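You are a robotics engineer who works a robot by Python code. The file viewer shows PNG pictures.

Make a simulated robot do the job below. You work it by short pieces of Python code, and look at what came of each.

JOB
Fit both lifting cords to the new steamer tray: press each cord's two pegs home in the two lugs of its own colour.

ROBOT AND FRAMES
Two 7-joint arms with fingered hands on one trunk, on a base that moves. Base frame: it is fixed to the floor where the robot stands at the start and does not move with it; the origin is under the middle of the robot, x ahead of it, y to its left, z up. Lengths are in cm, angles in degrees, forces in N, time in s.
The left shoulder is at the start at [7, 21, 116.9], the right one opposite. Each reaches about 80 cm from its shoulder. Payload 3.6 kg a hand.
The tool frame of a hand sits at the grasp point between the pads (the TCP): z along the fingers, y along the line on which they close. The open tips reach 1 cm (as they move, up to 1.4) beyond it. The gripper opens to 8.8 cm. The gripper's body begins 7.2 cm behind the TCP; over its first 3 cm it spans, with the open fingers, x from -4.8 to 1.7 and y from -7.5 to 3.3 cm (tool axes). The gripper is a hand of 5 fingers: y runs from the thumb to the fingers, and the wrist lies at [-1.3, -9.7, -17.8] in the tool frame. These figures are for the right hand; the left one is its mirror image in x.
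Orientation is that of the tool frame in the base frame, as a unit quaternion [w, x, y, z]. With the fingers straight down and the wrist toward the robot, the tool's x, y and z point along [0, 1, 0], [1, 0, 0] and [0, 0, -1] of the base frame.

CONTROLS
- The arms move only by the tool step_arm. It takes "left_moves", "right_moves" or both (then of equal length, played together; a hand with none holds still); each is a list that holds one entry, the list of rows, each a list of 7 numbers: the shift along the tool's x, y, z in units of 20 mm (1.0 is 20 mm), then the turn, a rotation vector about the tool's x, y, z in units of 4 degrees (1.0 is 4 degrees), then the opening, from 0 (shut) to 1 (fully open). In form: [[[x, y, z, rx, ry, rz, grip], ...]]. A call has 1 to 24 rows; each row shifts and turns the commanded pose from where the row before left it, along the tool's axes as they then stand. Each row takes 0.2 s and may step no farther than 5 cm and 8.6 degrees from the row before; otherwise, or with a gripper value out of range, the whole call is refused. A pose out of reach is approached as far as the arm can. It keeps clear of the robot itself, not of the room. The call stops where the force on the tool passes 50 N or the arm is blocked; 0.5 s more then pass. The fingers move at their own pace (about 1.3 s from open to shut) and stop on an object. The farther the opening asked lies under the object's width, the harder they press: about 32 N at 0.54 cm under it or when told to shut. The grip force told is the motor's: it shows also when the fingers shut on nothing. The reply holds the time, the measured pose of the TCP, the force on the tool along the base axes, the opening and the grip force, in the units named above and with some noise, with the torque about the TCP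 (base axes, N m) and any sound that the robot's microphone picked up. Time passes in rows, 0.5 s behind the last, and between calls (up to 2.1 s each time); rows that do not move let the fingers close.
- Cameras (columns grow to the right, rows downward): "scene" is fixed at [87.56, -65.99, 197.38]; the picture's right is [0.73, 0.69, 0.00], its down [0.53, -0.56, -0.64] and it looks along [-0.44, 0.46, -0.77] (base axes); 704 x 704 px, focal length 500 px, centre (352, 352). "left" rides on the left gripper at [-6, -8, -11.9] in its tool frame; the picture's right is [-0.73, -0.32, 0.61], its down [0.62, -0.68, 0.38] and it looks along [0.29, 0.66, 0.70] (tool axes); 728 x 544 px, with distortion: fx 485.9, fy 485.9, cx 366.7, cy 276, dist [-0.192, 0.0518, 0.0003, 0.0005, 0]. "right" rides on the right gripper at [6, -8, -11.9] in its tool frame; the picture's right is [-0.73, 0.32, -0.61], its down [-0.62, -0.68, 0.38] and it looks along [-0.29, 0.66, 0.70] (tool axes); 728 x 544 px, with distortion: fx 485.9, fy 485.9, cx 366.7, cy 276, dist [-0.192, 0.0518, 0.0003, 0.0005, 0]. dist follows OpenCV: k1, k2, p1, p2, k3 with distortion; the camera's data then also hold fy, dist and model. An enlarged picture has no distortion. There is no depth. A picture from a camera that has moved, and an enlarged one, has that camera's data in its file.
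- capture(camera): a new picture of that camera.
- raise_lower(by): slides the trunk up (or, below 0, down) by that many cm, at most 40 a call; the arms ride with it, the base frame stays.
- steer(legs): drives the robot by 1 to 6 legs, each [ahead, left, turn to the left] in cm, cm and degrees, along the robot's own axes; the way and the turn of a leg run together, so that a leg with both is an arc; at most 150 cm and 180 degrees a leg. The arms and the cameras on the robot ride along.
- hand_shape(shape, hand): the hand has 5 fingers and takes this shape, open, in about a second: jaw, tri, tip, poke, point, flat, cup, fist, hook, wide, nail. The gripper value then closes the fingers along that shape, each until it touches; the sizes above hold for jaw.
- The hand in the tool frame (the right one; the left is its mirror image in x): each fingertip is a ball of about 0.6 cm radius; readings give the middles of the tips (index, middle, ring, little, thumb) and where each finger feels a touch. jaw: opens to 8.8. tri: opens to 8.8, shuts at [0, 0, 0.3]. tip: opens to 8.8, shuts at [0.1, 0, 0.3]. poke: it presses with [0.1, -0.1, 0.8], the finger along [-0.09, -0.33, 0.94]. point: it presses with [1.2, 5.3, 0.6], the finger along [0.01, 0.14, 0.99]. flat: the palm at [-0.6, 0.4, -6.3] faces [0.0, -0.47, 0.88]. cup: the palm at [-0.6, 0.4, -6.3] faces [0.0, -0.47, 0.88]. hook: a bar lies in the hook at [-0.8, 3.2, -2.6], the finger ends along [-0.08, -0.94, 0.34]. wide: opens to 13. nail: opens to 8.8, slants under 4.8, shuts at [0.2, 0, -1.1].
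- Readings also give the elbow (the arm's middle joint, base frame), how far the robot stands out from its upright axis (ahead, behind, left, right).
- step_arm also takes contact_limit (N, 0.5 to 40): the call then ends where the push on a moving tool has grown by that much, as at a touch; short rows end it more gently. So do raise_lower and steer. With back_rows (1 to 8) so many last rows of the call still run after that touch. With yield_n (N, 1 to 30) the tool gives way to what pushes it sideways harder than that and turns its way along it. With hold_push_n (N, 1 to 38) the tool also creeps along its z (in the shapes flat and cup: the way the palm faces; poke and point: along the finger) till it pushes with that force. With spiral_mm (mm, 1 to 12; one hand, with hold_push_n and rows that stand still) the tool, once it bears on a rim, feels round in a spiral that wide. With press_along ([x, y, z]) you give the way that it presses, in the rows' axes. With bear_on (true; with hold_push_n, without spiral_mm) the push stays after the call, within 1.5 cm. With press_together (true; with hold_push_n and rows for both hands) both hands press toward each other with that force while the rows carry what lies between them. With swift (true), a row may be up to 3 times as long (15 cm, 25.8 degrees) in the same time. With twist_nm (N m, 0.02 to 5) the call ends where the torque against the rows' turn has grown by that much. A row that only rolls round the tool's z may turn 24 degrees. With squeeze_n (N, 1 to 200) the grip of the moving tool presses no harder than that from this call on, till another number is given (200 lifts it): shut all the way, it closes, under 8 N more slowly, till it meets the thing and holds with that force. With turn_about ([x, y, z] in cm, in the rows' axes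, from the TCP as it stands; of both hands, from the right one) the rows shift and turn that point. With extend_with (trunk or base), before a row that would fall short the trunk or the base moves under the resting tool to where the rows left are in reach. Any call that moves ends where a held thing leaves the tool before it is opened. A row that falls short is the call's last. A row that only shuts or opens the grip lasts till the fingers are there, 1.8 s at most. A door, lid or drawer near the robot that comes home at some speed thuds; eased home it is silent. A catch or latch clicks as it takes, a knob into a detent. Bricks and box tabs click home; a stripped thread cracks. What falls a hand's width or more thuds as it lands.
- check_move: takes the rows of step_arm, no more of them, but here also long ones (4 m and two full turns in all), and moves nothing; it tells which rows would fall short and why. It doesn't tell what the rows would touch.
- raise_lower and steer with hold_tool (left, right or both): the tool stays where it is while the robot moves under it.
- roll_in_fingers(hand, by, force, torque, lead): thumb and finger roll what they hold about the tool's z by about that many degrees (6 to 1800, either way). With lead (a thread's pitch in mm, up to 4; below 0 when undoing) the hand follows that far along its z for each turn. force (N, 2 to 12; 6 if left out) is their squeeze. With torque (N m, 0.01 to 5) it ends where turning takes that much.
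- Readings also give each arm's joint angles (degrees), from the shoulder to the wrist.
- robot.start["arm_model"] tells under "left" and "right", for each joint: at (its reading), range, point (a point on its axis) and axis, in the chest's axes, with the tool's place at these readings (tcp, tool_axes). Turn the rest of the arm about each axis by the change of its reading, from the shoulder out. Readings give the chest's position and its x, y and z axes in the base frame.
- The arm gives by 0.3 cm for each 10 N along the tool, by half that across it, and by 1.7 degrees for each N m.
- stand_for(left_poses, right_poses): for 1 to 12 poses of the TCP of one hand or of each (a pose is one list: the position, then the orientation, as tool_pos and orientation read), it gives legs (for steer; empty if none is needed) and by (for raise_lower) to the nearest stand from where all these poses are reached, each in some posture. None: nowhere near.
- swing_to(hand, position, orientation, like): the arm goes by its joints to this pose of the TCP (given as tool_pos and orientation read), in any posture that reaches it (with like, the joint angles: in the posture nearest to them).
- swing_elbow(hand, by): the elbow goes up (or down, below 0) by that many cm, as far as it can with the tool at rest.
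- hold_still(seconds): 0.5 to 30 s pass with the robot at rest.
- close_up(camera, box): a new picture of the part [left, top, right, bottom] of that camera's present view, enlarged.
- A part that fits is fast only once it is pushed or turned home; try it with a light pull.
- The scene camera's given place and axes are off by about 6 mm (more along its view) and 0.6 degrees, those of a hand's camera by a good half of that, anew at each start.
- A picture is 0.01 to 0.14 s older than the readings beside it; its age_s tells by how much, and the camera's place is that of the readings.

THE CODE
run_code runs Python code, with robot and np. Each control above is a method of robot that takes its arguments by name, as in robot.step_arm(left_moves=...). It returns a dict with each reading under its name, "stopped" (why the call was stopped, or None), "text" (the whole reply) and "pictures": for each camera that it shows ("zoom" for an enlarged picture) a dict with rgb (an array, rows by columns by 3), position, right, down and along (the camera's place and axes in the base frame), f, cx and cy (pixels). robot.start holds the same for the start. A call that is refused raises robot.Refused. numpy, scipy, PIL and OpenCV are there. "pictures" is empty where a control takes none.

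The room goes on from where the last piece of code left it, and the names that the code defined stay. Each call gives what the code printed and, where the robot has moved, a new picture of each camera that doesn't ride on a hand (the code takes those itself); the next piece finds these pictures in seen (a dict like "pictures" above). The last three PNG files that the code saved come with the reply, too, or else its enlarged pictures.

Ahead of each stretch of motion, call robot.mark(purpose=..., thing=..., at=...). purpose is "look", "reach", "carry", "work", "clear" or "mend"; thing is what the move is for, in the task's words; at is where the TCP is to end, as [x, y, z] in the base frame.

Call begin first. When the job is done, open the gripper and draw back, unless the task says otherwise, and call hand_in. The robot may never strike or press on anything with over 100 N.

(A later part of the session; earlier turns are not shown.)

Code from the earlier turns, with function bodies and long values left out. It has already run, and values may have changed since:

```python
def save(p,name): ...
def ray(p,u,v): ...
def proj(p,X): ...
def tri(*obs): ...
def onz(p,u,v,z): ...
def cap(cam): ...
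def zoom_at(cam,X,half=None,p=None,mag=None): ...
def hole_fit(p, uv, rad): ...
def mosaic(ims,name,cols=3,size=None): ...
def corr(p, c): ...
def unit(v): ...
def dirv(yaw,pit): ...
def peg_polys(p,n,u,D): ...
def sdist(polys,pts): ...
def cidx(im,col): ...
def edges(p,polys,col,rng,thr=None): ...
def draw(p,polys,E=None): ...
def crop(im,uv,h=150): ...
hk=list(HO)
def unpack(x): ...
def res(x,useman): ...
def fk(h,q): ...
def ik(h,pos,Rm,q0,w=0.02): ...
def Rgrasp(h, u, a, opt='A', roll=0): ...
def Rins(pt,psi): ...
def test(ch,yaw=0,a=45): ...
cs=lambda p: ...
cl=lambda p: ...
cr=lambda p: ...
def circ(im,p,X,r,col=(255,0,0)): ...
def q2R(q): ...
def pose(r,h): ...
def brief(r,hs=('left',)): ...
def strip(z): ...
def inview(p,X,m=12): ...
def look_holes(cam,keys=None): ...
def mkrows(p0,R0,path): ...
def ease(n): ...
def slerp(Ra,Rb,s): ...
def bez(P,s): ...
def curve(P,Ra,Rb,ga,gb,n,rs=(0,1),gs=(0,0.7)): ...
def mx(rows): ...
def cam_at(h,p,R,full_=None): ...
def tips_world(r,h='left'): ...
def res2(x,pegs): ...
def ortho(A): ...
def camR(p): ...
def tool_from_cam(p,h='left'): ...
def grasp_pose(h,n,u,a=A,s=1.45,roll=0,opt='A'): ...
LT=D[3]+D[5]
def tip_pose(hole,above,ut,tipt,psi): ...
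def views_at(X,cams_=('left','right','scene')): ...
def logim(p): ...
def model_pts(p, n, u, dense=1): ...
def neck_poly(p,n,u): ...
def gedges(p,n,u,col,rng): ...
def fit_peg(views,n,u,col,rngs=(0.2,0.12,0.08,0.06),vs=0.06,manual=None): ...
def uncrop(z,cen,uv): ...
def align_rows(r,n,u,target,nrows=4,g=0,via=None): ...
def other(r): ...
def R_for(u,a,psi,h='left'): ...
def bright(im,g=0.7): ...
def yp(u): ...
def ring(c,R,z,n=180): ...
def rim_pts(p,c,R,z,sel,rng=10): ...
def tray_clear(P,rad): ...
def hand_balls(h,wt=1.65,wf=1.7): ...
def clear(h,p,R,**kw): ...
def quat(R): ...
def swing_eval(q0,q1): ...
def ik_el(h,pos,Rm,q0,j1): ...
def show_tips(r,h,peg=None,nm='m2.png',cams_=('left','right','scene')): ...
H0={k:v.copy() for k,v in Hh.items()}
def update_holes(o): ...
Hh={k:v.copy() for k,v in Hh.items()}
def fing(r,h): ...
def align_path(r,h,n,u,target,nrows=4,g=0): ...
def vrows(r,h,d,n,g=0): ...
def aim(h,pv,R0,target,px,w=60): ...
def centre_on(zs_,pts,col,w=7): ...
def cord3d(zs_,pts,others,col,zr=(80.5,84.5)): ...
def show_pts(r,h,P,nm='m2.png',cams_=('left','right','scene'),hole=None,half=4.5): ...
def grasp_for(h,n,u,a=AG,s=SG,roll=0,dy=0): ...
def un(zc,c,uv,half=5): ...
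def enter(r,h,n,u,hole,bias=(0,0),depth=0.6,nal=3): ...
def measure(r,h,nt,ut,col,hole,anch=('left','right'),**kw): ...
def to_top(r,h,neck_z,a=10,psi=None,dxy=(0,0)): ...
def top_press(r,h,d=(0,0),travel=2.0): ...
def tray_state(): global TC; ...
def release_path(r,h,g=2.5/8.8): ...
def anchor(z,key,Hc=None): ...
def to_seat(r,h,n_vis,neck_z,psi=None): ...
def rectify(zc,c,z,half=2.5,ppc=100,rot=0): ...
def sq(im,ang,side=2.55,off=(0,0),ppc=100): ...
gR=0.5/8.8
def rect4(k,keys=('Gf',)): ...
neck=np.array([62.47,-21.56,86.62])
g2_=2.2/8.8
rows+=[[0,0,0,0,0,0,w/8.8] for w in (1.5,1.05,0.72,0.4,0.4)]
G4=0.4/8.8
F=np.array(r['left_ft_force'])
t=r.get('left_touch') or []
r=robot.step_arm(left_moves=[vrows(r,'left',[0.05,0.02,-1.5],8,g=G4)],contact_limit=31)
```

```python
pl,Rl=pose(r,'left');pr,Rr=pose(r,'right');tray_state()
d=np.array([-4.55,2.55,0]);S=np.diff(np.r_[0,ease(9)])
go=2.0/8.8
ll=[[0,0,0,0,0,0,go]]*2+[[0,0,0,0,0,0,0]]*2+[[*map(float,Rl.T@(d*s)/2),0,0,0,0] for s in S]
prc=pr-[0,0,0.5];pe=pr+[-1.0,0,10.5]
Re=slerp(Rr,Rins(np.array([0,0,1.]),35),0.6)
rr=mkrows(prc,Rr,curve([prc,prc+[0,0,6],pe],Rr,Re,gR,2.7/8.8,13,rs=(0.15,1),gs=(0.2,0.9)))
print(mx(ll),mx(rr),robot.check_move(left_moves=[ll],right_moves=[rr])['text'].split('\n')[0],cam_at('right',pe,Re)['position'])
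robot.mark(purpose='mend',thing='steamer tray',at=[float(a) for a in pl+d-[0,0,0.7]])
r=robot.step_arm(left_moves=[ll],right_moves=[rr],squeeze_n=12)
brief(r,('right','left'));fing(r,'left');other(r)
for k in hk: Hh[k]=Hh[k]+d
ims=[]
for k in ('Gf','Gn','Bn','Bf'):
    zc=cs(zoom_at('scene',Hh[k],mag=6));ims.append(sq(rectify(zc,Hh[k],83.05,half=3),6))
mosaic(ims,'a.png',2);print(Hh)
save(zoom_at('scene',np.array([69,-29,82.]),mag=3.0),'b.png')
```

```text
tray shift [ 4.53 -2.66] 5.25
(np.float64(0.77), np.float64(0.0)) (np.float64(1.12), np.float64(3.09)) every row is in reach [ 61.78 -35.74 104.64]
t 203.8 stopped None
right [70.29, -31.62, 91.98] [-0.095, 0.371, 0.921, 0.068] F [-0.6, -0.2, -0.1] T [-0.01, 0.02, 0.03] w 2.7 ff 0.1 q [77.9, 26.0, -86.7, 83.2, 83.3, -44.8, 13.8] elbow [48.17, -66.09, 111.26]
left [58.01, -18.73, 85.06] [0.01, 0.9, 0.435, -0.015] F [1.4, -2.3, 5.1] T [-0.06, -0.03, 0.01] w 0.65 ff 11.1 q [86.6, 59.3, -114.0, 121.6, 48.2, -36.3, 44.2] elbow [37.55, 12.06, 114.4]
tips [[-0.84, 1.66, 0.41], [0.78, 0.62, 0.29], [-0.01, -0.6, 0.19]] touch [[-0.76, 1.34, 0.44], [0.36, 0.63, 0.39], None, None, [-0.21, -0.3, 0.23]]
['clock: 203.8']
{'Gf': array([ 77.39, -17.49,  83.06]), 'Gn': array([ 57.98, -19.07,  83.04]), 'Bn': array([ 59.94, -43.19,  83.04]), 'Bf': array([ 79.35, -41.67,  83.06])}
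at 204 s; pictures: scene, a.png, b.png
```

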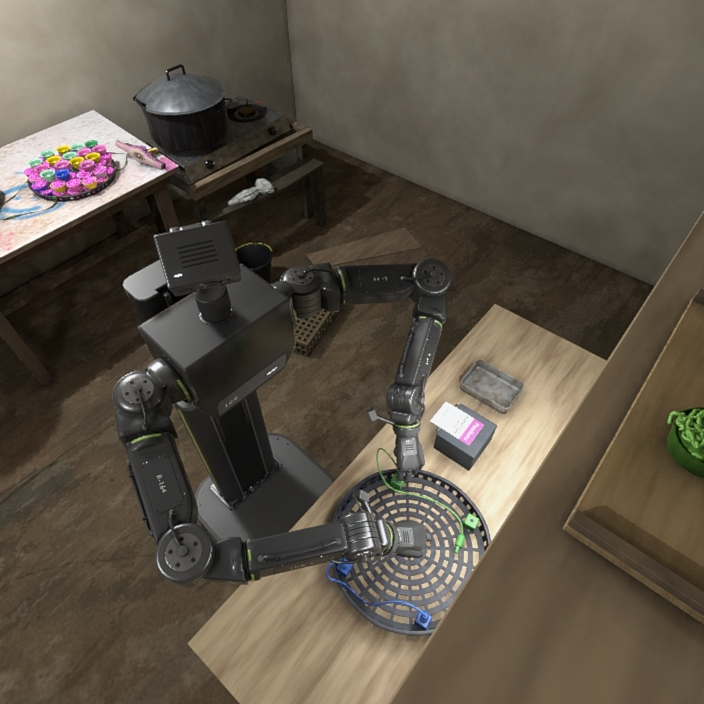

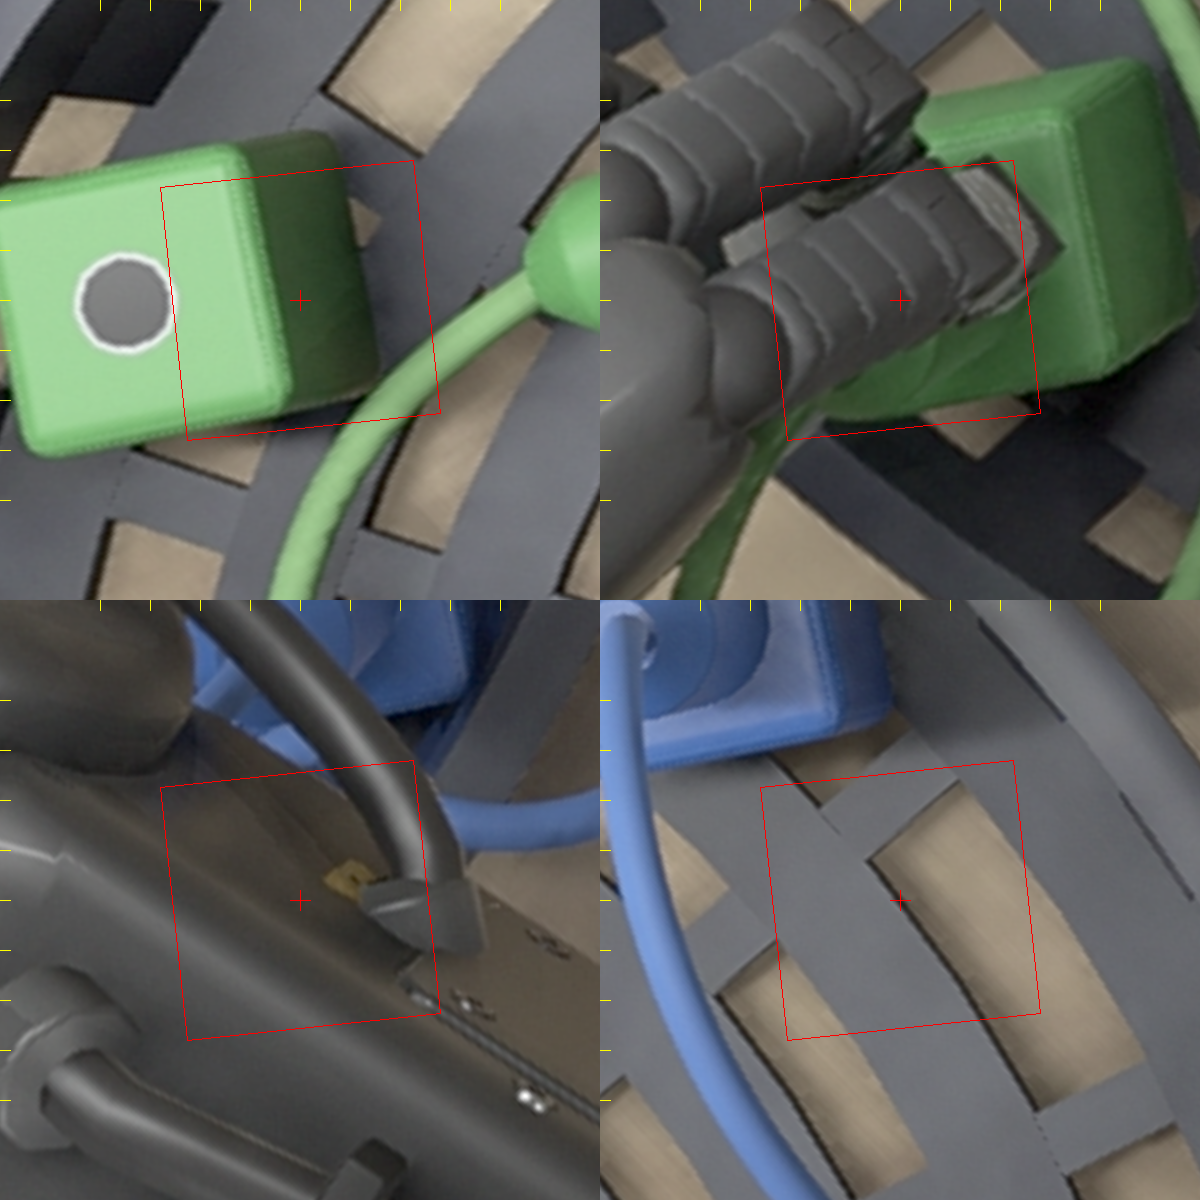

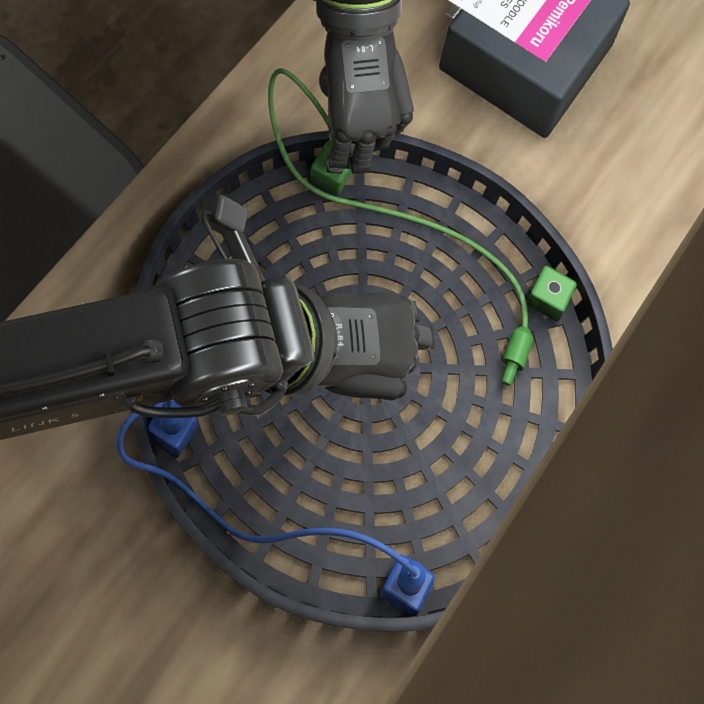

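```python
def set_tray(Gf,Bf):
    a=(H0['Bf']-H0['Gf'])[:2];b=np.array(Bf)[:2]-np.array(Gf)[:2];th=np.arctan2(a[0]*b[1]-a[1]*b[0],a@b)
    Q=np.array([[np.cos(th),-np.sin(th)],[np.sin(th),np.cos(th)]])
    for k in hk: Hh[k]=np.r_[Q@(H0[k]-H0['Gf'])[:2]+np.array(Gf)[:2],H0[k][2]]
    print('turn %.1f'%np.degrees(th),'len',np.linalg.norm(a),np.linalg.norm(b));tray_state()
set_tray([77.36,-15.75],[82.25,-39.55]);print(Hh)
ims=[]
for k in ('Gf','Gn','Bf'):
    zc=cs(zoom_at('scene',Hh[k],mag=6));ims.append(sq(rectify(zc,Hh[k],83.05),11.5))
mosaic(ims,'a.png',3)
zt=cs(zoom_at('scene',np.array([69,-29,82.]),mag=3.0))
n0=onz(zt,526,328,81.9);t0=onz(zt,507,384,80.85);u0=unit(t0-n0);print(n0,t0,np.linalg.norm(t0-n0),yp(u0))
V=views_at(n0+2*u0);print(len(V))
n1,u1,ims=fit_peg(V,n0,u0,'g',rngs=(0.35,0.2,0.12,0.08));mosaic(ims,'m.png',3);print(n1,u1,yp(u1),n1+LT*u1)
save(cap('right')[0],'b.png')
```

```text
turn 9.8 len 24.259377960024295 24.297162385760192
tray shift [1.57 0.62] 1.69
{'Gf': array([ 77.36, -15.75,  83.06]), 'Gn': array([ 58.28, -19.76,  83.04]), 'Bn': array([ 63.17, -43.47,  83.04]), 'Bf': array([ 82.24, -39.51,  83.06])}
[ 77.54 -19.37  81.9 ] [ 78.9  -23.38  80.85] 4.3687071762368035 [-71.2  13.9]
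3
view shifts [ 0.01  0.    0.   -0.02 -0.01  0.01]
[ 77.45 -19.05  80.96] [ 0.3  -0.95 -0.  ] [-72.3   0.1] [ 78.85 -23.42  80.96]
at 204 s; pictures: a.png, m.png, b.png
```

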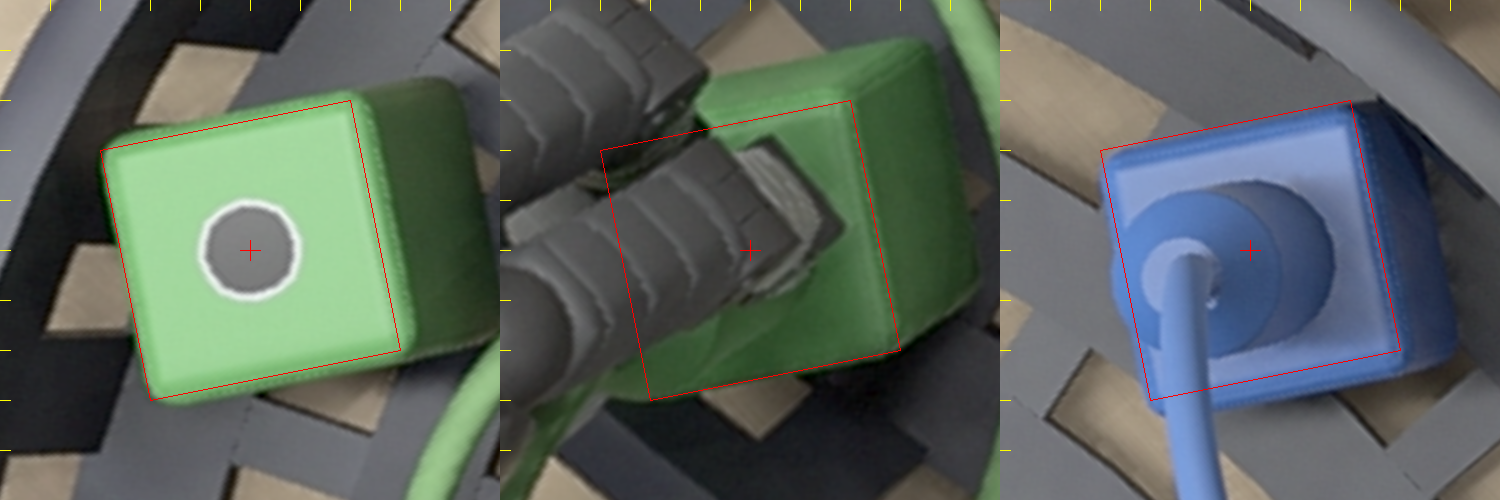

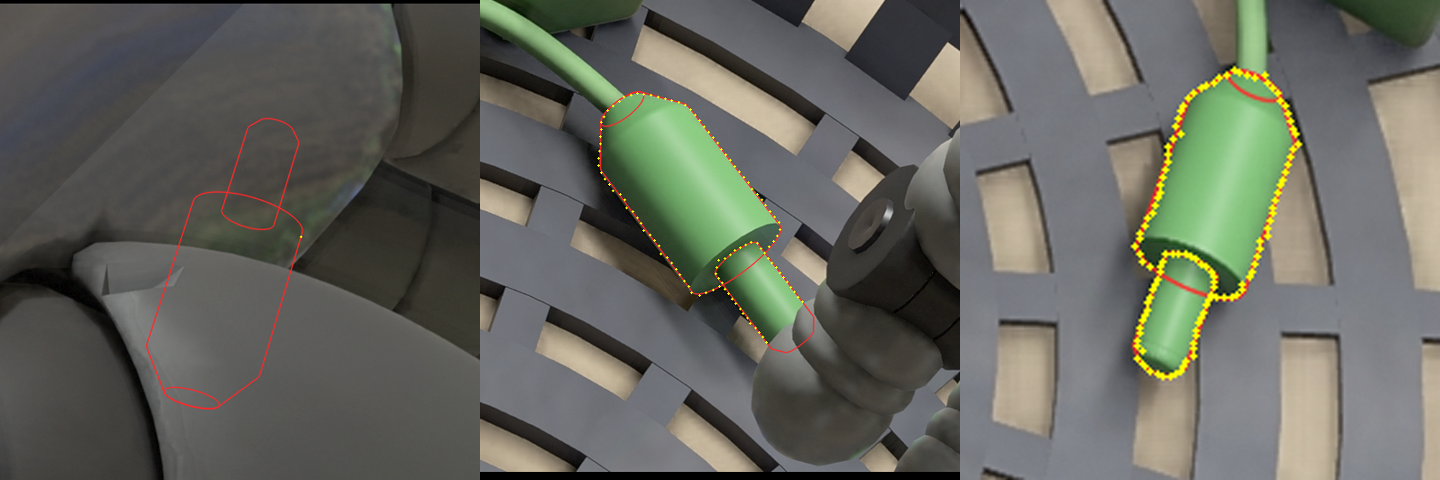

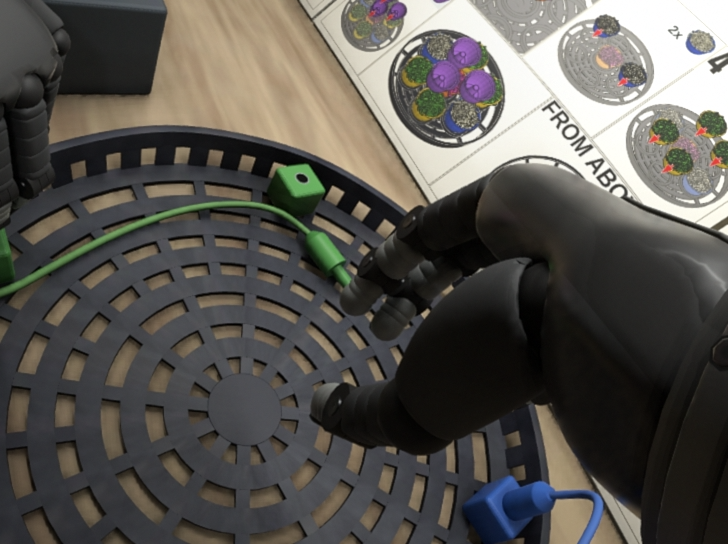

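```python
n1=np.array([77.47,-19.14,81.2]);u1=dirv(-72.3,0)
for a in (48,52,56,60,65,70):
    for s in (1.6,1.8):
        pg,Rg,pt=grasp_for('right',n1,u1,a=a,s=s)
        print(a,s,pg.round(2),clear('right',pg,Rg,wt=1.95,wf=1.95),'wrist',(pg+Rg@[-1.3,-9.7,-17.8]).round(1),'cam',(pg+Rg@[6,-8,-11.9]).round(1))
for a in (30,40,50,58):
  for psi in (-20,0,20):
    ut=np.array([-np.sin(np.radians(a)),0,np.cos(np.radians(a))]);pi,Ri=tip_pose(Hh['Gf'],-1.1,ut,np.array([0,0,0.22])+(LT-1.6)*ut,psi)
    print('ins',a,psi,clear('right',pi,Ri,wt=1.3,wf=1.3),'wrist',(pi+Ri@[-1.3,-9.7,-17.8]).round(1),'cam',(pi+Ri@[6,-8,-11.9]).round(1))
```

```text
48 1.6 [ 77.96 -20.51  81.36] {'thumb': 0.15, 'index': -0.39, 'middle': 0.52, 'ring': 2.83, 'little': 4.21, 'cam': 1.25} wrist [ 65.4 -13.   95.5] cam [ 66.6 -11.1  86.2]
48 1.8 [ 78.02 -20.7   81.36] {'thumb': 0.15, 'index': -0.39, 'middle': 0.52, 'ring': 2.97, 'little': 4.35, 'cam': 1.21} wrist [ 65.5 -13.2  95.5] cam [ 66.6 -11.3  86.2]
52 1.6 [ 77.96 -20.52  81.37] {'thumb': 0.15, 'index': -0.36, 'middle': 0.48, 'ring': 3.08, 'little': 4.45, 'cam': 2.03} wrist [ 65.7 -14.   96.2] cam [ 66.7 -11.5  87.1]
52 1.8 [ 78.02 -20.71  81.37] {'thumb': 0.15, 'index': -0.36, 'middle': 0.48, 'ring': 3.23, 'little': 4.6, 'cam': 2.02} wrist [ 65.8 -14.2  96.2] cam [ 66.7 -11.7  87.1]
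56 1.6 [ 77.97 -20.53  81.38] {'thumb': 0.15, 'index': -0.32, 'middle': 0.44, 'ring': 3.31, 'little': 4.68, 'cam': 2.84} wrist [ 66.  -15.   96.9] cam [ 66.8 -11.9  87.9]
56 1.8 [ 78.03 -20.72  81.38] {'thumb': 0.15, 'index': -0.32, 'middle': 0.44, 'ring': 3.43, 'little': 4.84, 'cam': 2.84} wrist [ 66.1 -15.2  96.9] cam [ 66.9 -12.1  87.9]
60 1.6 [ 77.97 -20.54  81.39] {'thumb': 0.15, 'index': -0.29, 'middle': 0.39, 'ring': 3.38, 'little': 4.91, 'cam': 3.66} wrist [ 66.4 -16.1  97.5] cam [ 67.  -12.4  88.7]
60 1.8 [ 78.03 -20.73  81.39] {'thumb': 0.15, 'index': -0.29, 'middle': 0.39, 'ring': 3.38, 'little': 4.91, 'cam': 3.68} wrist [ 66.4 -16.3  97.5] cam [ 67.  -12.5  88.7]
65 1.6 [ 77.98 -20.56  81.4 ] {'thumb': 0.15, 'index': -0.24, 'middle': 0.34, 'ring': 3.3, 'little': 4.75, 'cam': 4.69} wrist [ 66.8 -17.5  98.1] cam [ 67.2 -13.   89.6]
65 1.8 [ 78.04 -20.75  81.4 ] {'thumb': 0.15, 'index': -0.24, 'middle': 0.34, 'ring': 3.3, 'little': 4.75, 'cam': 4.73} wrist [ 66.9 -17.7  98.1] cam [ 67.2 -13.2  89.6]
70 1.6 [ 77.98 -20.58  81.41] {'thumb': 0.15, 'index': -0.19, 'middle': 0.28, 'ring': 3.19, 'little': 4.55, 'cam': 5.72} wrist [ 67.3 -18.9  98.6] cam [ 67.4 -13.8  90.5]
70 1.8 [ 78.04 -20.77  81.41] {'thumb': 0.15, 'index': -0.19, 'middle': 0.28, 'ring': 3.19, 'little': 4.55, 'cam': 5.77} wrist [ 67.3 -19.1  98.6] cam [ 67.5 -14.   90.5]
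ins 30 -20 {'thumb': 1.34, 'index': 1.59, 'middle': 0.91, 'ring': 3.17, 'little': 4.17, 'cam': 13.55} wrist [ 64.8 -22.   99.9] cam [ 69.5 -13.8  98.4]
ins 30 0 {'thumb': 1.34, 'index': 1.59, 'middle': 0.91, 'ring': 2.91, 'little': 4.09, 'cam': 14.17} wrist [ 67.7 -25.9  99.9] cam [ 69.4 -16.6  98.4]
ins 30 20 {'thumb': 1.34, 'index': 1.59, 'middle': 0.91, 'ring': 2.84, 'little': 3.85, 'cam': 14.61} wrist [ 71.7 -28.6  99.9] cam [ 70.1 -19.3  98.4]
ins 40 -20 {'thumb': 1.34, 'index': 1.69, 'middle': 0.82, 'ring': 2.83, 'little': 3.74, 'cam': 13.64} wrist [ 63.9 -24.3  97.9] cam [ 68.7 -16.   98.1]
ins 40 0 {'thumb': 1.34, 'index': 1.69, 'middle': 0.82, 'ring': 2.54, 'little': 3.69, 'cam': 14.53} wrist [ 67.7 -28.3  97.9] cam [ 69.4 -18.9  98.1]
ins 40 20 {'thumb': 1.34, 'index': 1.69, 'middle': 0.82, 'ring': 2.43, 'little': 3.4, 'cam': 14.46} wrist [ 72.5 -30.9  97.9] cam [ 70.9 -21.5  98.1]
ins 50 -20 {'thumb': 1.34, 'index': 1.79, 'middle': 0.75, 'ring': 2.45, 'little': 2.96, 'cam': 13.43} wrist [ 63.2 -26.2  95.5] cam [ 68.  -18.1  97.3]
ins 50 0 {'thumb': 1.34, 'index': 1.79, 'middle': 0.75, 'ring': 2.16, 'little': 2.96, 'cam': 14.25} wrist [ 67.7 -30.4  95.5] cam [ 69.4 -21.2  97.3]
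ins 50 20 {'thumb': 1.34, 'index': 1.79, 'middle': 0.75, 'ring': 2.0, 'little': 2.96, 'cam': 14.25} wrist [ 73.3 -32.8  95.5] cam [ 71.7 -23.6  97.3]
ins 58 -20 {'thumb': 1.34, 'index': 1.86, 'middle': 0.71, 'ring': 2.12, 'little': 2.26, 'cam': 12.09} wrist [ 62.8 -27.4  93.4] cam [ 67.4 -19.7  96.5]
ins 58 0 {'thumb': 1.34, 'index': 1.86, 'middle': 0.71, 'ring': 1.85, 'little': 2.26, 'cam': 12.75} wrist [ 67.7 -31.7  93.4] cam [ 69.4 -22.8  96.5]
ins 58 20 {'thumb': 1.34, 'index': 1.86, 'middle': 0.71, 'ring': 1.66, 'little': 2.26, 'cam': 12.75} wrist [ 73.7 -34.1  93.4] cam [ 72.3 -25.2  96.5]
at 204 s; pictures: none, as the robot has not moved
```

```python
pr,Rr=pose(r,'right');pl,Rl=pose(r,'left')
def chain(p0,R0,poses,n=5):
    path=[];p,R=p0,R0
    for pn,Rn in poses:
        path+=[(p+(pn-p)*s,slerp(R,Rn,s),0.2) for s in np.linspace(0,1,n+1)[1:]];p,R=pn,Rn
    return mkrows(p0,R0,path)
for roll in (-6,6):
    pg,Rg,pt=grasp_for('right',n1,u1,a=60,s=1.7,roll=roll);print(roll,clear('right',pg+[0,0,0.1],Rg,wt=1.95,wf=1.95),Rg[:,1],(pg+Rg@[6,-8,-11.9]).round(1))
for st in ((2,9),(3,11),(4,13)):
  off=np.array([*st,0.])
  for a2,psi in ((58,0),(58,15),(36,0),(36,15)):
    pg,Rg,pt=grasp_for('right',n1,u1,a=60,s=1.7,roll=0)
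    ut=np.array([-np.sin(np.radians(a2)),0,np.cos(np.radians(a2))]);pi,Ri=tip_pose(Hh['Gf'],-1.1,ut,np.array([0,0,0.22])+(LT-1.7)*ut,psi)
    Rs,_=R_for(np.array([0,0,-1.]),2,psi,'right');psn=Hh['Gf']+[0,0,2.2]
    rows=chain(pr,Rr,[(pg-off,Rg),(pi+[0,0,2]-off,Ri),(pi-off,Ri),(psn-off,Rs)])
    sh=np.array([19.6,-55.4,116.9])+off
    print(st,a2,psi,[round(float(np.linalg.norm(p_+R_@[-1.3,-9.7,-17.8]-sh)),1) for p_,R_ in ((pg,Rg),(pi,Ri),(psn,Rs))],robot.check_move(right_moves=[rows])['text'].split('\n')[0][:150])
print(np.linalg.norm(np.array([71.15,-31.75,81.65])+q2R([-0.23,0.222,0.932,0.168])@[-1.3,-9.7,-17.8]-[19.6,-55.4,116.9]))
off=np.array([3,11,0.]);tg=Hh['Gf']+[0,-1,1.5]
for pv in ([70,2,96],[73,3,95],[68,0,97],[74,6,96]):
    pv=np.array(pv,float)
    for px in ((560,150),(600,220)):
        Rv,v=aim('left',pv,Rl,tg,np.array(px))
        c=cam_at('left',pv,Rv);dv=tg-c['position']
        rows=chain(pl,Rl,[(pl+[0,0,10],Rl),(pv-off,Rv)])
        print(pv,px,v.round(),proj(c,tg).round(),'cam',c['position'].round(1),'dir',yp(unit(dv)),round(np.linalg.norm(dv)),robot.check_move(left_moves=[rows])['text'].split('\n')[0][:90])
```

```text
-6 {'thumb': 0.45, 'index': -0.39, 'middle': 0.28, 'ring': 3.23, 'little': 4.79, 'cam': 4.55} [ 0.95  0.3  -0.1 ] [ 67.8 -12.2  89.5]
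6 {'thumb': 0.05, 'index': 0.03, 'middle': 0.7, 'ring': 3.7, 'little': 5.17, 'cam': 2.91} [0.95 0.3  0.1 ] [ 66.3 -12.7  87.8]
(2, 9) 58 0 [57.4, 53.8, 56.0] every row is in reach
(2, 9) 58 15 [57.4, 57.2, 55.5] every row is in reach
(2, 9) 36 0 [57.4, 53.1, 56.0] every row is in reach
(2, 9) 36 15 [57.4, 55.3, 55.5] every row is in reach
(3, 11) 58 0 [55.6, 52.4, 54.2] every row is in reach
(3, 11) 58 15 [55.6, 55.9, 53.7] every row is in reach
(3, 11) 36 0 [55.6, 51.5, 54.2] every row is in reach
(3, 11) 36 15 [55.6, 53.8, 53.7] every row is in reach
(4, 13) 58 0 [53.8, 51.1, 52.4] every row is in reach
(4, 13) 58 15 [53.8, 54.7, 52.0] every row is in reach
(4, 13) 36 0 [53.8, 50.0, 52.4] every row is in reach
(4, 13) 36 15 [53.8, 52.4, 52.0] every row is in reach
59.31833582515767
[70.  2. 96.] (560, 150) [-6. -7.  7.] [560. 150.] cam [ 58.8   2.4 106.8] dir [-46.   39.8] 35 every row is in reach
[70.  2. 96.] (600, 220) [-17. -13.  10.] [600. 220.] cam [ 57.6   3.8 105.1] dir [-46.1  35.8] 35 every row is in reach
[73.  3. 95.] (560, 150) [-9. -3.  1.] [560. 150.] cam [ 62.7   5.3 106.4] dir [-56.2  39.5] 34 every row is in reach
[73.  3. 95.] (600, 220) [-21.  -8.   6.] [600. 220.] cam [ 61.5   6.6 104.9] dir [-55.9  35.7] 35 every row is in reach
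[68.  0. 97.] (560, 150) [-1. -9. 12.] [560. 150.] cam [ 56.5  -1.6 107.3] dir [-36.   41.4] 34 every row is in reach
[68.  0. 97.] (600, 220) [-12. -17.  14.] [600. 220.] cam [ 55.   -0.1 105.6] dir [-36.7  37. ] 35 every row is in reach
[74.  6. 96.] (560, 150) [-12.  -0.  -3.] [560. 150.] cam [ 64.3   9.7 107.6] dir [-63.8  38. ] 37 every row is in reach
[74.  6. 96.] (600, 220) [-24.  -4.   1.] [600. 220.] cam [ 63.3  11.  106.1] dir [-63.2  34.7] 38 every row is in reach
at 204 s; pictures: scene
```

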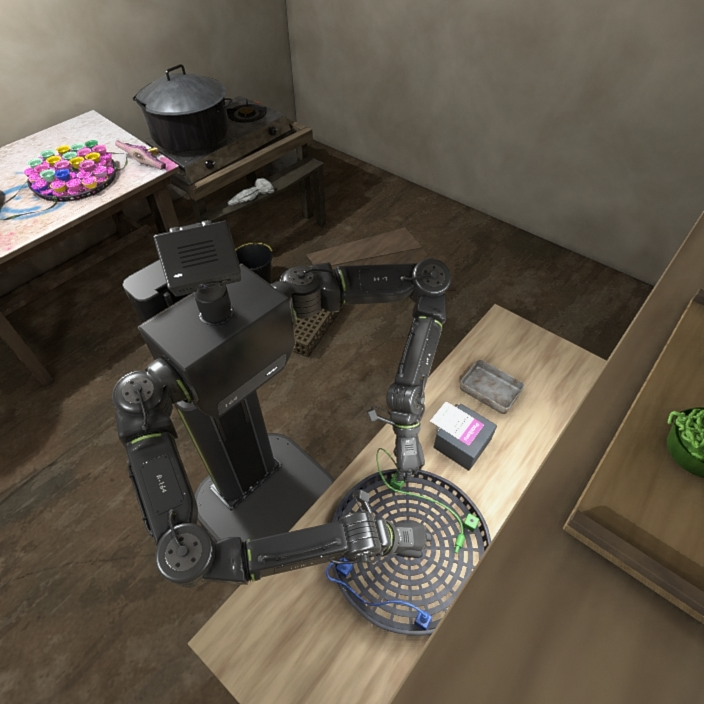

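```python
off=np.array([3,11,0.])
pv=np.array([73,3,95.]);Rv,v=aim('left',pv,Rl,tg,np.array((560,150)))
g3=3.0/8.8;plc=pl-[0,0,0.15]
lp=[(plc,Rl,g3),(plc+[0,0,0.1],Rl,g3)]+curve([plc+[0,0,0.1],plc+[0,0,6],plc+[3,4,10],pv-off],Rl,Rv,g3,g3,13,rs=(0.25,1))
ll=mkrows(plc,Rl,lp)
pg,Rg,pt=grasp_for('right',n1,u1,a=60,s=1.7,roll=5);ppre=pg-7*Rg[:,2]
gq=2.7/8.8
rp=[(pr,Rr,gq)]*6+curve([pr,ppre-off],Rr,Rg,gq,gq,9)
rr=mkrows(pr,Rr,rp)
print(mx(ll),mx(rr),robot.check_move(left_moves=[ll],right_moves=[rr])['text'].split('\n')[0])
dm=[]
for (a_,A_,_),(b_,B_,_) in zip(lp,rp):
    PA=np.vstack([a_+B[:,:3]@A_.T for B in hand_balls('left').values()]+[a_+A_@[1.3,-9.7,-17.8]]);PB=np.vstack([b_+B[:,:3]@B_.T for B in hand_balls('right').values()]+[b_+B_@[-1.3,-9.7,-17.8]])
    dm.append(round(float(np.linalg.norm(PA[:,None]-PB[None],axis=2).min()),1))
print(dm)
if min(dm)>8:
    robot.mark(purpose='clear',thing='green cord, first peg',at=[float(a) for a in pv-off])
    r=robot.step_arm(left_moves=[ll],right_moves=[rr]);brief(r,('left','right'));other(r)
    if r['stopped'] is None:
        robot.mark(purpose='reach',thing='green cord, second peg',at=[float(a) for a in ppre])
        r=robot.steer(legs=[[3,11,0]]);brief(r,('left','right'));other(r);print(r['robot x, y, heading'] if 'robot x, y, heading' in r else '')
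save(cap('left')[0],'a.png');save(cap('right')[0],'b.png')
```

```text
(np.float64(2.25), np.float64(1.27)) (np.float64(0.93), np.float64(7.74)) every row is in reach
[14.5, 14.5, 14.4, 14.3, 14.2, 14.2, 14.6, 14.8, 14.5, 13.8, 13.2, 13.3, 13.5, 13.8, 14.2]
t 209.1 stopped None
left [69.97, -8.06, 94.97] [0.086, 0.892, 0.443, -0.029] F [0.7, 0.8, -0.6] T [0.01, 0.01, -0.02] w 2.92 ff 0.1 q [94.1, 63.6, -105.5, 93.5, 110.0, -35.6, -16.5] elbow [35.61, 12.94, 117.03]
right [73.43, -28.56, 87.44] [0.235, 0.578, 0.772, -0.122] F [0.1, 0.4, -0.4] T [-0.02, -0.01, 0.02] w 2.7 ff 0.1 q [81.0, -3.2, -105.1, 69.5, 34.3, -78.3, 61.5] elbow [49.84, -50.48, 111.09]
['clock: 209.1']
t 211.1 stopped None
left [72.84, 3.05, 94.89] [0.086, 0.891, 0.444, -0.028] F [-0.3, 0.3, -0.4] T [0.0, -0.02, 0.0] w 2.92 ff 0.0 q [94.1, 63.6, -105.5, 93.5, 110.0, -35.6, -16.4] elbow [38.85, 24.51, 117.21]
right [76.22, -17.54, 87.37] [0.235, 0.578, 0.772, -0.12] F [0.3, -0.6, -0.3] T [0.01, -0.03, 0.04] w 2.7 ff 0.0 q [81.0, -2.9, -105.0, 69.9, 34.2, -78.3, 61.7] elbow [52.78, -39.69, 111.16]
['clock: 211.1']
[16.03, -23.14, 0.1]
at 211 s; pictures: scene, a.png, b.png
```

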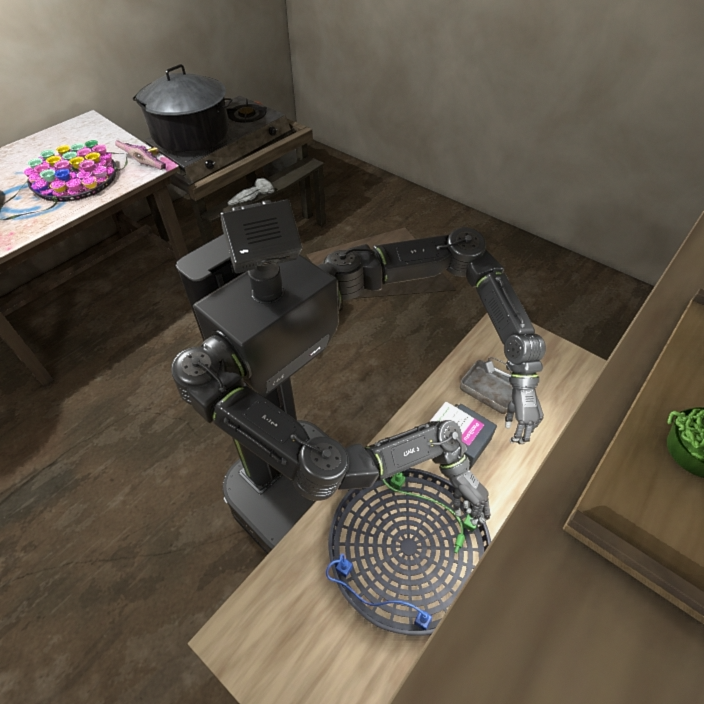

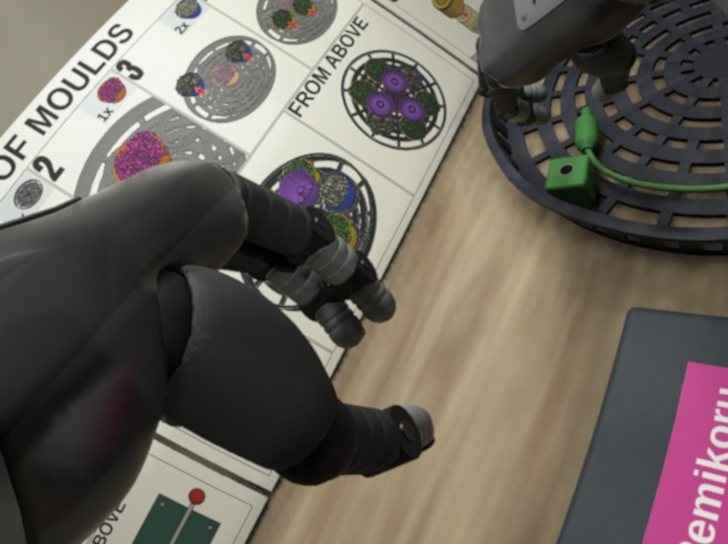

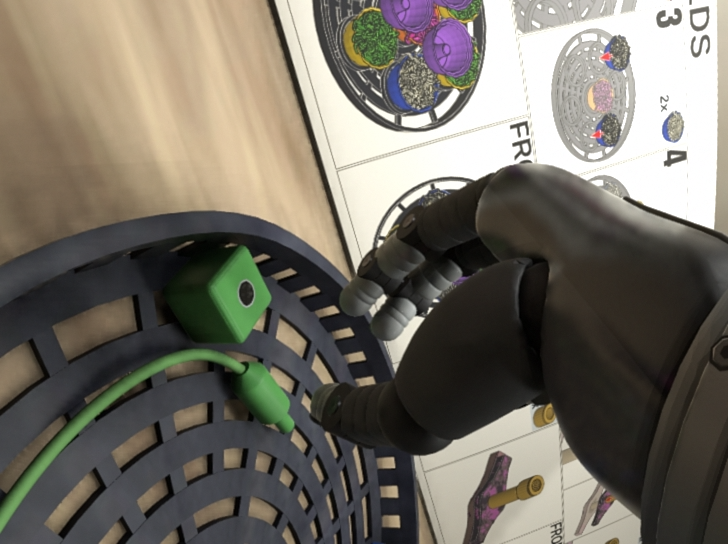

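```python
obs=[]
for cam,c_ in (('right',cr),('left',cl),('scene',cs)):
    o,im=look_holes(cam,['Gf'])
    if o: obs.append((c_(o[0][1]),o[0][3],o[0][4]));print('  on z',onz(*obs[-1],83.06))
print('hand cams',tri(*obs[:2]))
if len(obs)>2: print('all',tri(*obs))
V=views_at(n1+2*u1);print(len(V))
nA,uA,ims=fit_peg(V,n1,u1,'g',rngs=(0.35,0.2,0.12,0.08));print('3 views',nA,yp(uA),nA+LT*uA)
nB,uB,ims2=fit_peg(V[:2],nA,uA,'g',rngs=(0.2,0.12,0.08));print('hand views',nB,yp(uB),nB+LT*uB)
mosaic(ims+ims2,'m.png',3)
print({j:x['range'] for j,x in enumerate(robot.start['arm_model']['right']['joints'])} if 'joints' in robot.start['arm_model']['right'] else robot.start['arm_model']['right'].keys())
```

```text
Gf right off cm [-0.23 -0.02] dia 0.93
  on z [ 77.05 -15.57  83.06]
Gf left off cm [0.04 0.04] dia 1.1
  on z [ 77.3  -15.69  83.06]
Gf not found
hand cams (array([ 77.32, -15.72,  82.92]), [0.08, 0.08])
3
view shifts [ 0.03 -0.1  -0.08 -0.09 -0.    0.02]
3 views [ 77.43 -19.16  81.18] [-72.4  -1. ] [ 78.82 -23.53  81.26]
view shifts [ 0.01 -0.09 -0.08 -0.07]
hand views [ 77.38 -19.09  81.24] [-72.5  -1.1] [ 78.76 -23.47  81.33]
dict_keys(['at', 'range', 'point', 'axis', 'slides', 'tcp', 'tool_axes'])
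at 211 s; pictures: m.png
```

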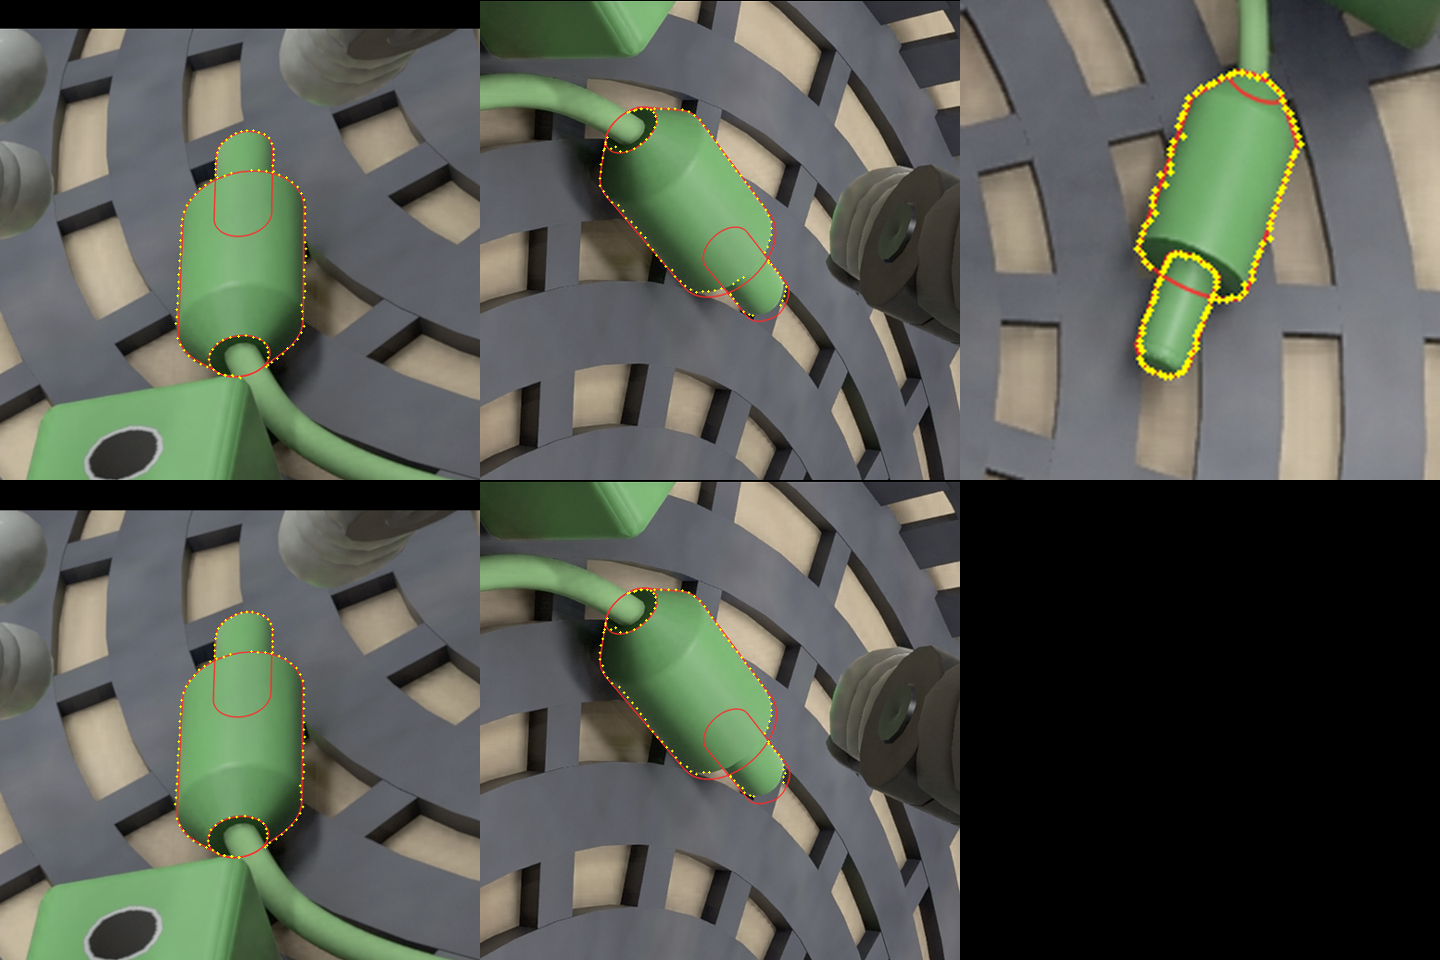

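```python
n1=np.array([77.38,-19.12,81.17]);u1=dirv(-72.4,0)
pg,Rg,pt=grasp_for('right',n1,u1,a=62,s=1.7,roll=5);pg=pg+[0,0,0.08];print(pg,clear('right',pg,Rg,wt=1.95,wf=1.95))
pr,Rr=pose(r,'right')
pm=pg-1.4*Rg[:,2]
rows=mkrows(pr,Rr,[(pr+(pm-pr)*s,slerp(Rr,Rg,s),gq) for s in (0.15,0.42,0.72,1.0)])
rows2=[[0,0,0.7/5,0,0,0,gq]]*5
print(mx(rows),robot.check_move(right_moves=[rows+rows2])['text'].split('\n')[0])
robot.mark(purpose='reach',thing='green cord, second peg',at=[float(a) for a in pg])
r=robot.step_arm(right_moves=[rows]);brief(r,('right',))
if r['stopped'] is None:
    r=robot.step_arm(right_moves=[rows2],contact_limit=3.5);brief(r,('right',));fing(r,'right');other(r)
print(tips_world(r,'right')[[0,1,4]])
show_tips(r,'right',(n1,u1))
```

```text
[ 77.89 -20.63  81.45] {'thumb': 0.03, 'index': -0.04, 'middle': 0.6, 'ring': 3.59, 'little': 5.04, 'cam': 3.42}
(np.float64(1.65), np.float64(0.67)) every row is in reach
t 212.3 stopped None
right [77.61, -20.08, 82.79] [0.218, 0.582, 0.776, -0.111] F [0.2, 0.0, -0.2] T [-0.01, 0.0, 0.0] w 2.7 ff 0.1 q [75.3, 0.1, -104.5, 66.4, 29.5, -71.8, 61.6] elbow [52.36, -41.08, 108.45]
t 213.7 stopped None
right [77.93, -20.6, 81.55] [0.218, 0.582, 0.776, -0.111] F [0.4, 0.7, 0.1] T [0.0, 0.03, -0.01] w 2.7 ff 0.0 q [74.1, 0.4, -105.0, 64.9, 28.5, -70.1, 61.7] elbow [52.14, -41.53, 107.76]
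tips [[0.66, 1.89, 0.27], [-0.81, 1.94, 0.22], [0.02, -2.05, 0.19]] touch [[1.13, 2.03, 1.0], None, None, None, None]
['clock: 213.7']
[[ 79.63 -19.59  81.16]
 [ 80.01 -20.81  81.89]
 [ 76.02 -21.28  81.21]]
at 214 s; pictures: scene, m2.png
```

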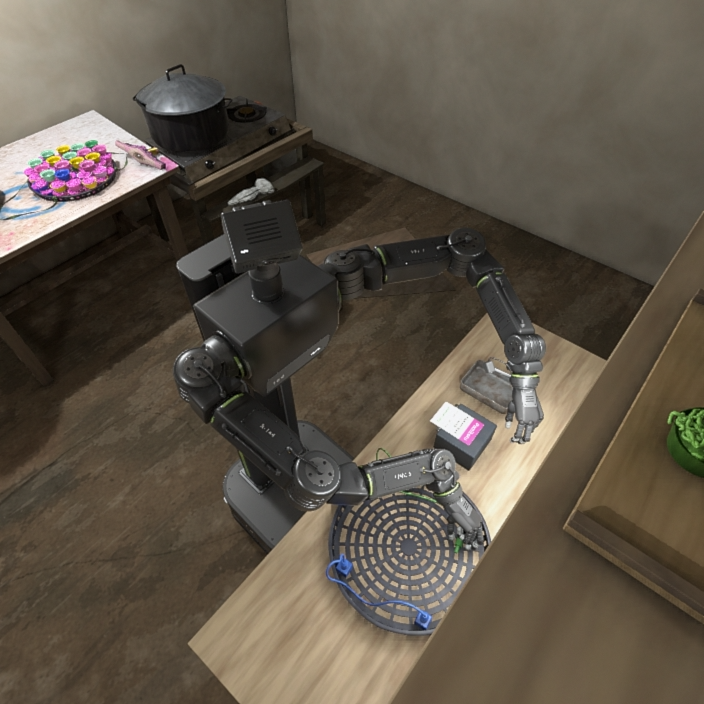

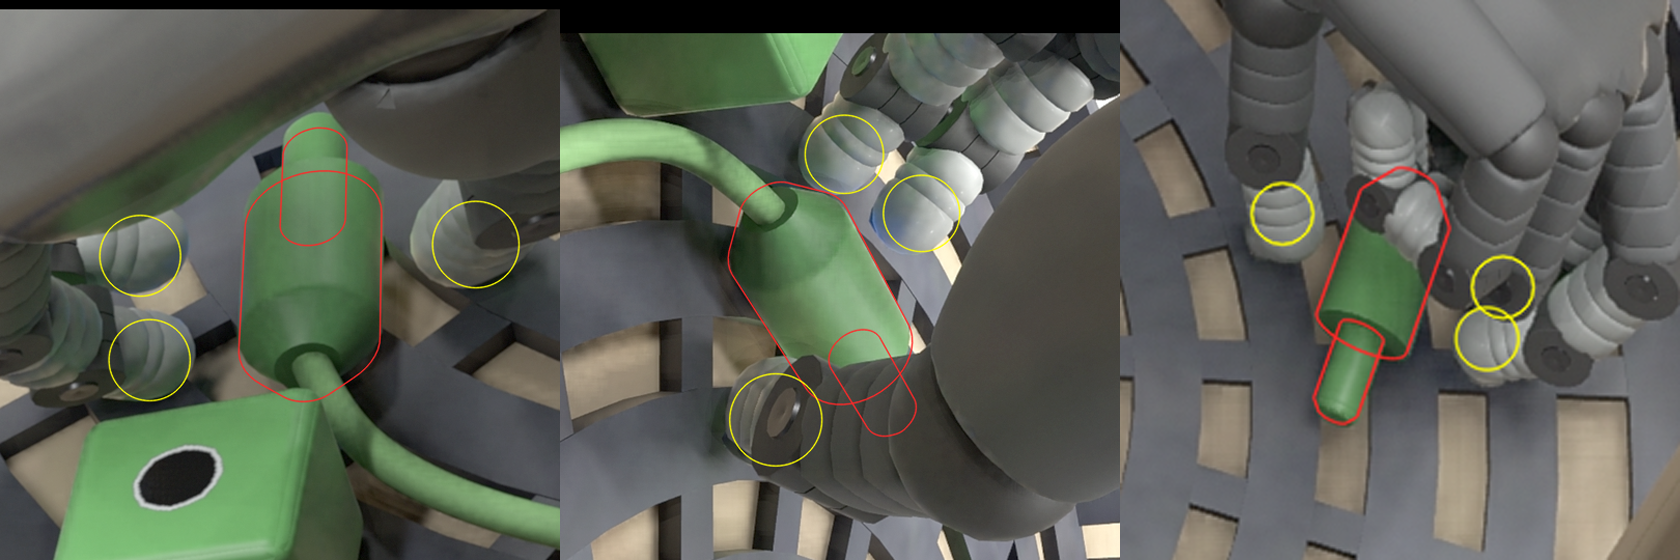

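```python
robot.mark(purpose='reach',thing='green cord, second peg',at=[float(a) for a in pg])
r=robot.step_arm(right_moves=[[[0,0,0,0,0,0,0]]*2],squeeze_n=12);brief(r,('right',));fing(r,'right');other(r)
p,R=pose(r,'right');nt=R.T@(n1-p);ut=R.T@u1
n2,u2,nt,ut,V=measure(r,'right',nt,ut,'g','Gf',anch=())
show_tips(r,'right',(n2,u2))
```

```text
t 215.6 stopped None
right [78.07, -20.65, 81.64] [0.22, 0.583, 0.775, -0.11] F [0.3, -0.2, 4.6] T [0.02, -0.04, 0.04] w 1.12 ff 11.7 q [74.1, 0.3, -104.9, 64.6, 28.4, -70.0, 61.7] elbow [51.83, -41.3, 107.61]
tips [[0.69, 1.18, 0.38], [-0.71, 1.19, 0.28], [0.04, -1.18, 0.17]] touch [[0.84, 1.03, 0.58], [-0.6, 0.88, 0.43], None, None, [-0.04, -0.85, 0.28]]
['clock: 215.6']
view shifts [-0.11 -0.06 -0.07 -0.02 -0.1  -0.04]
dir [0.35, -0.937, 0.009] tip-hole [ 1.6  -7.58 -1.77] in tool [ 1.73 -0.23 -0.49] [-0.88  0.06  0.47]
at 216 s; pictures: scene, m.png, m2.png
```

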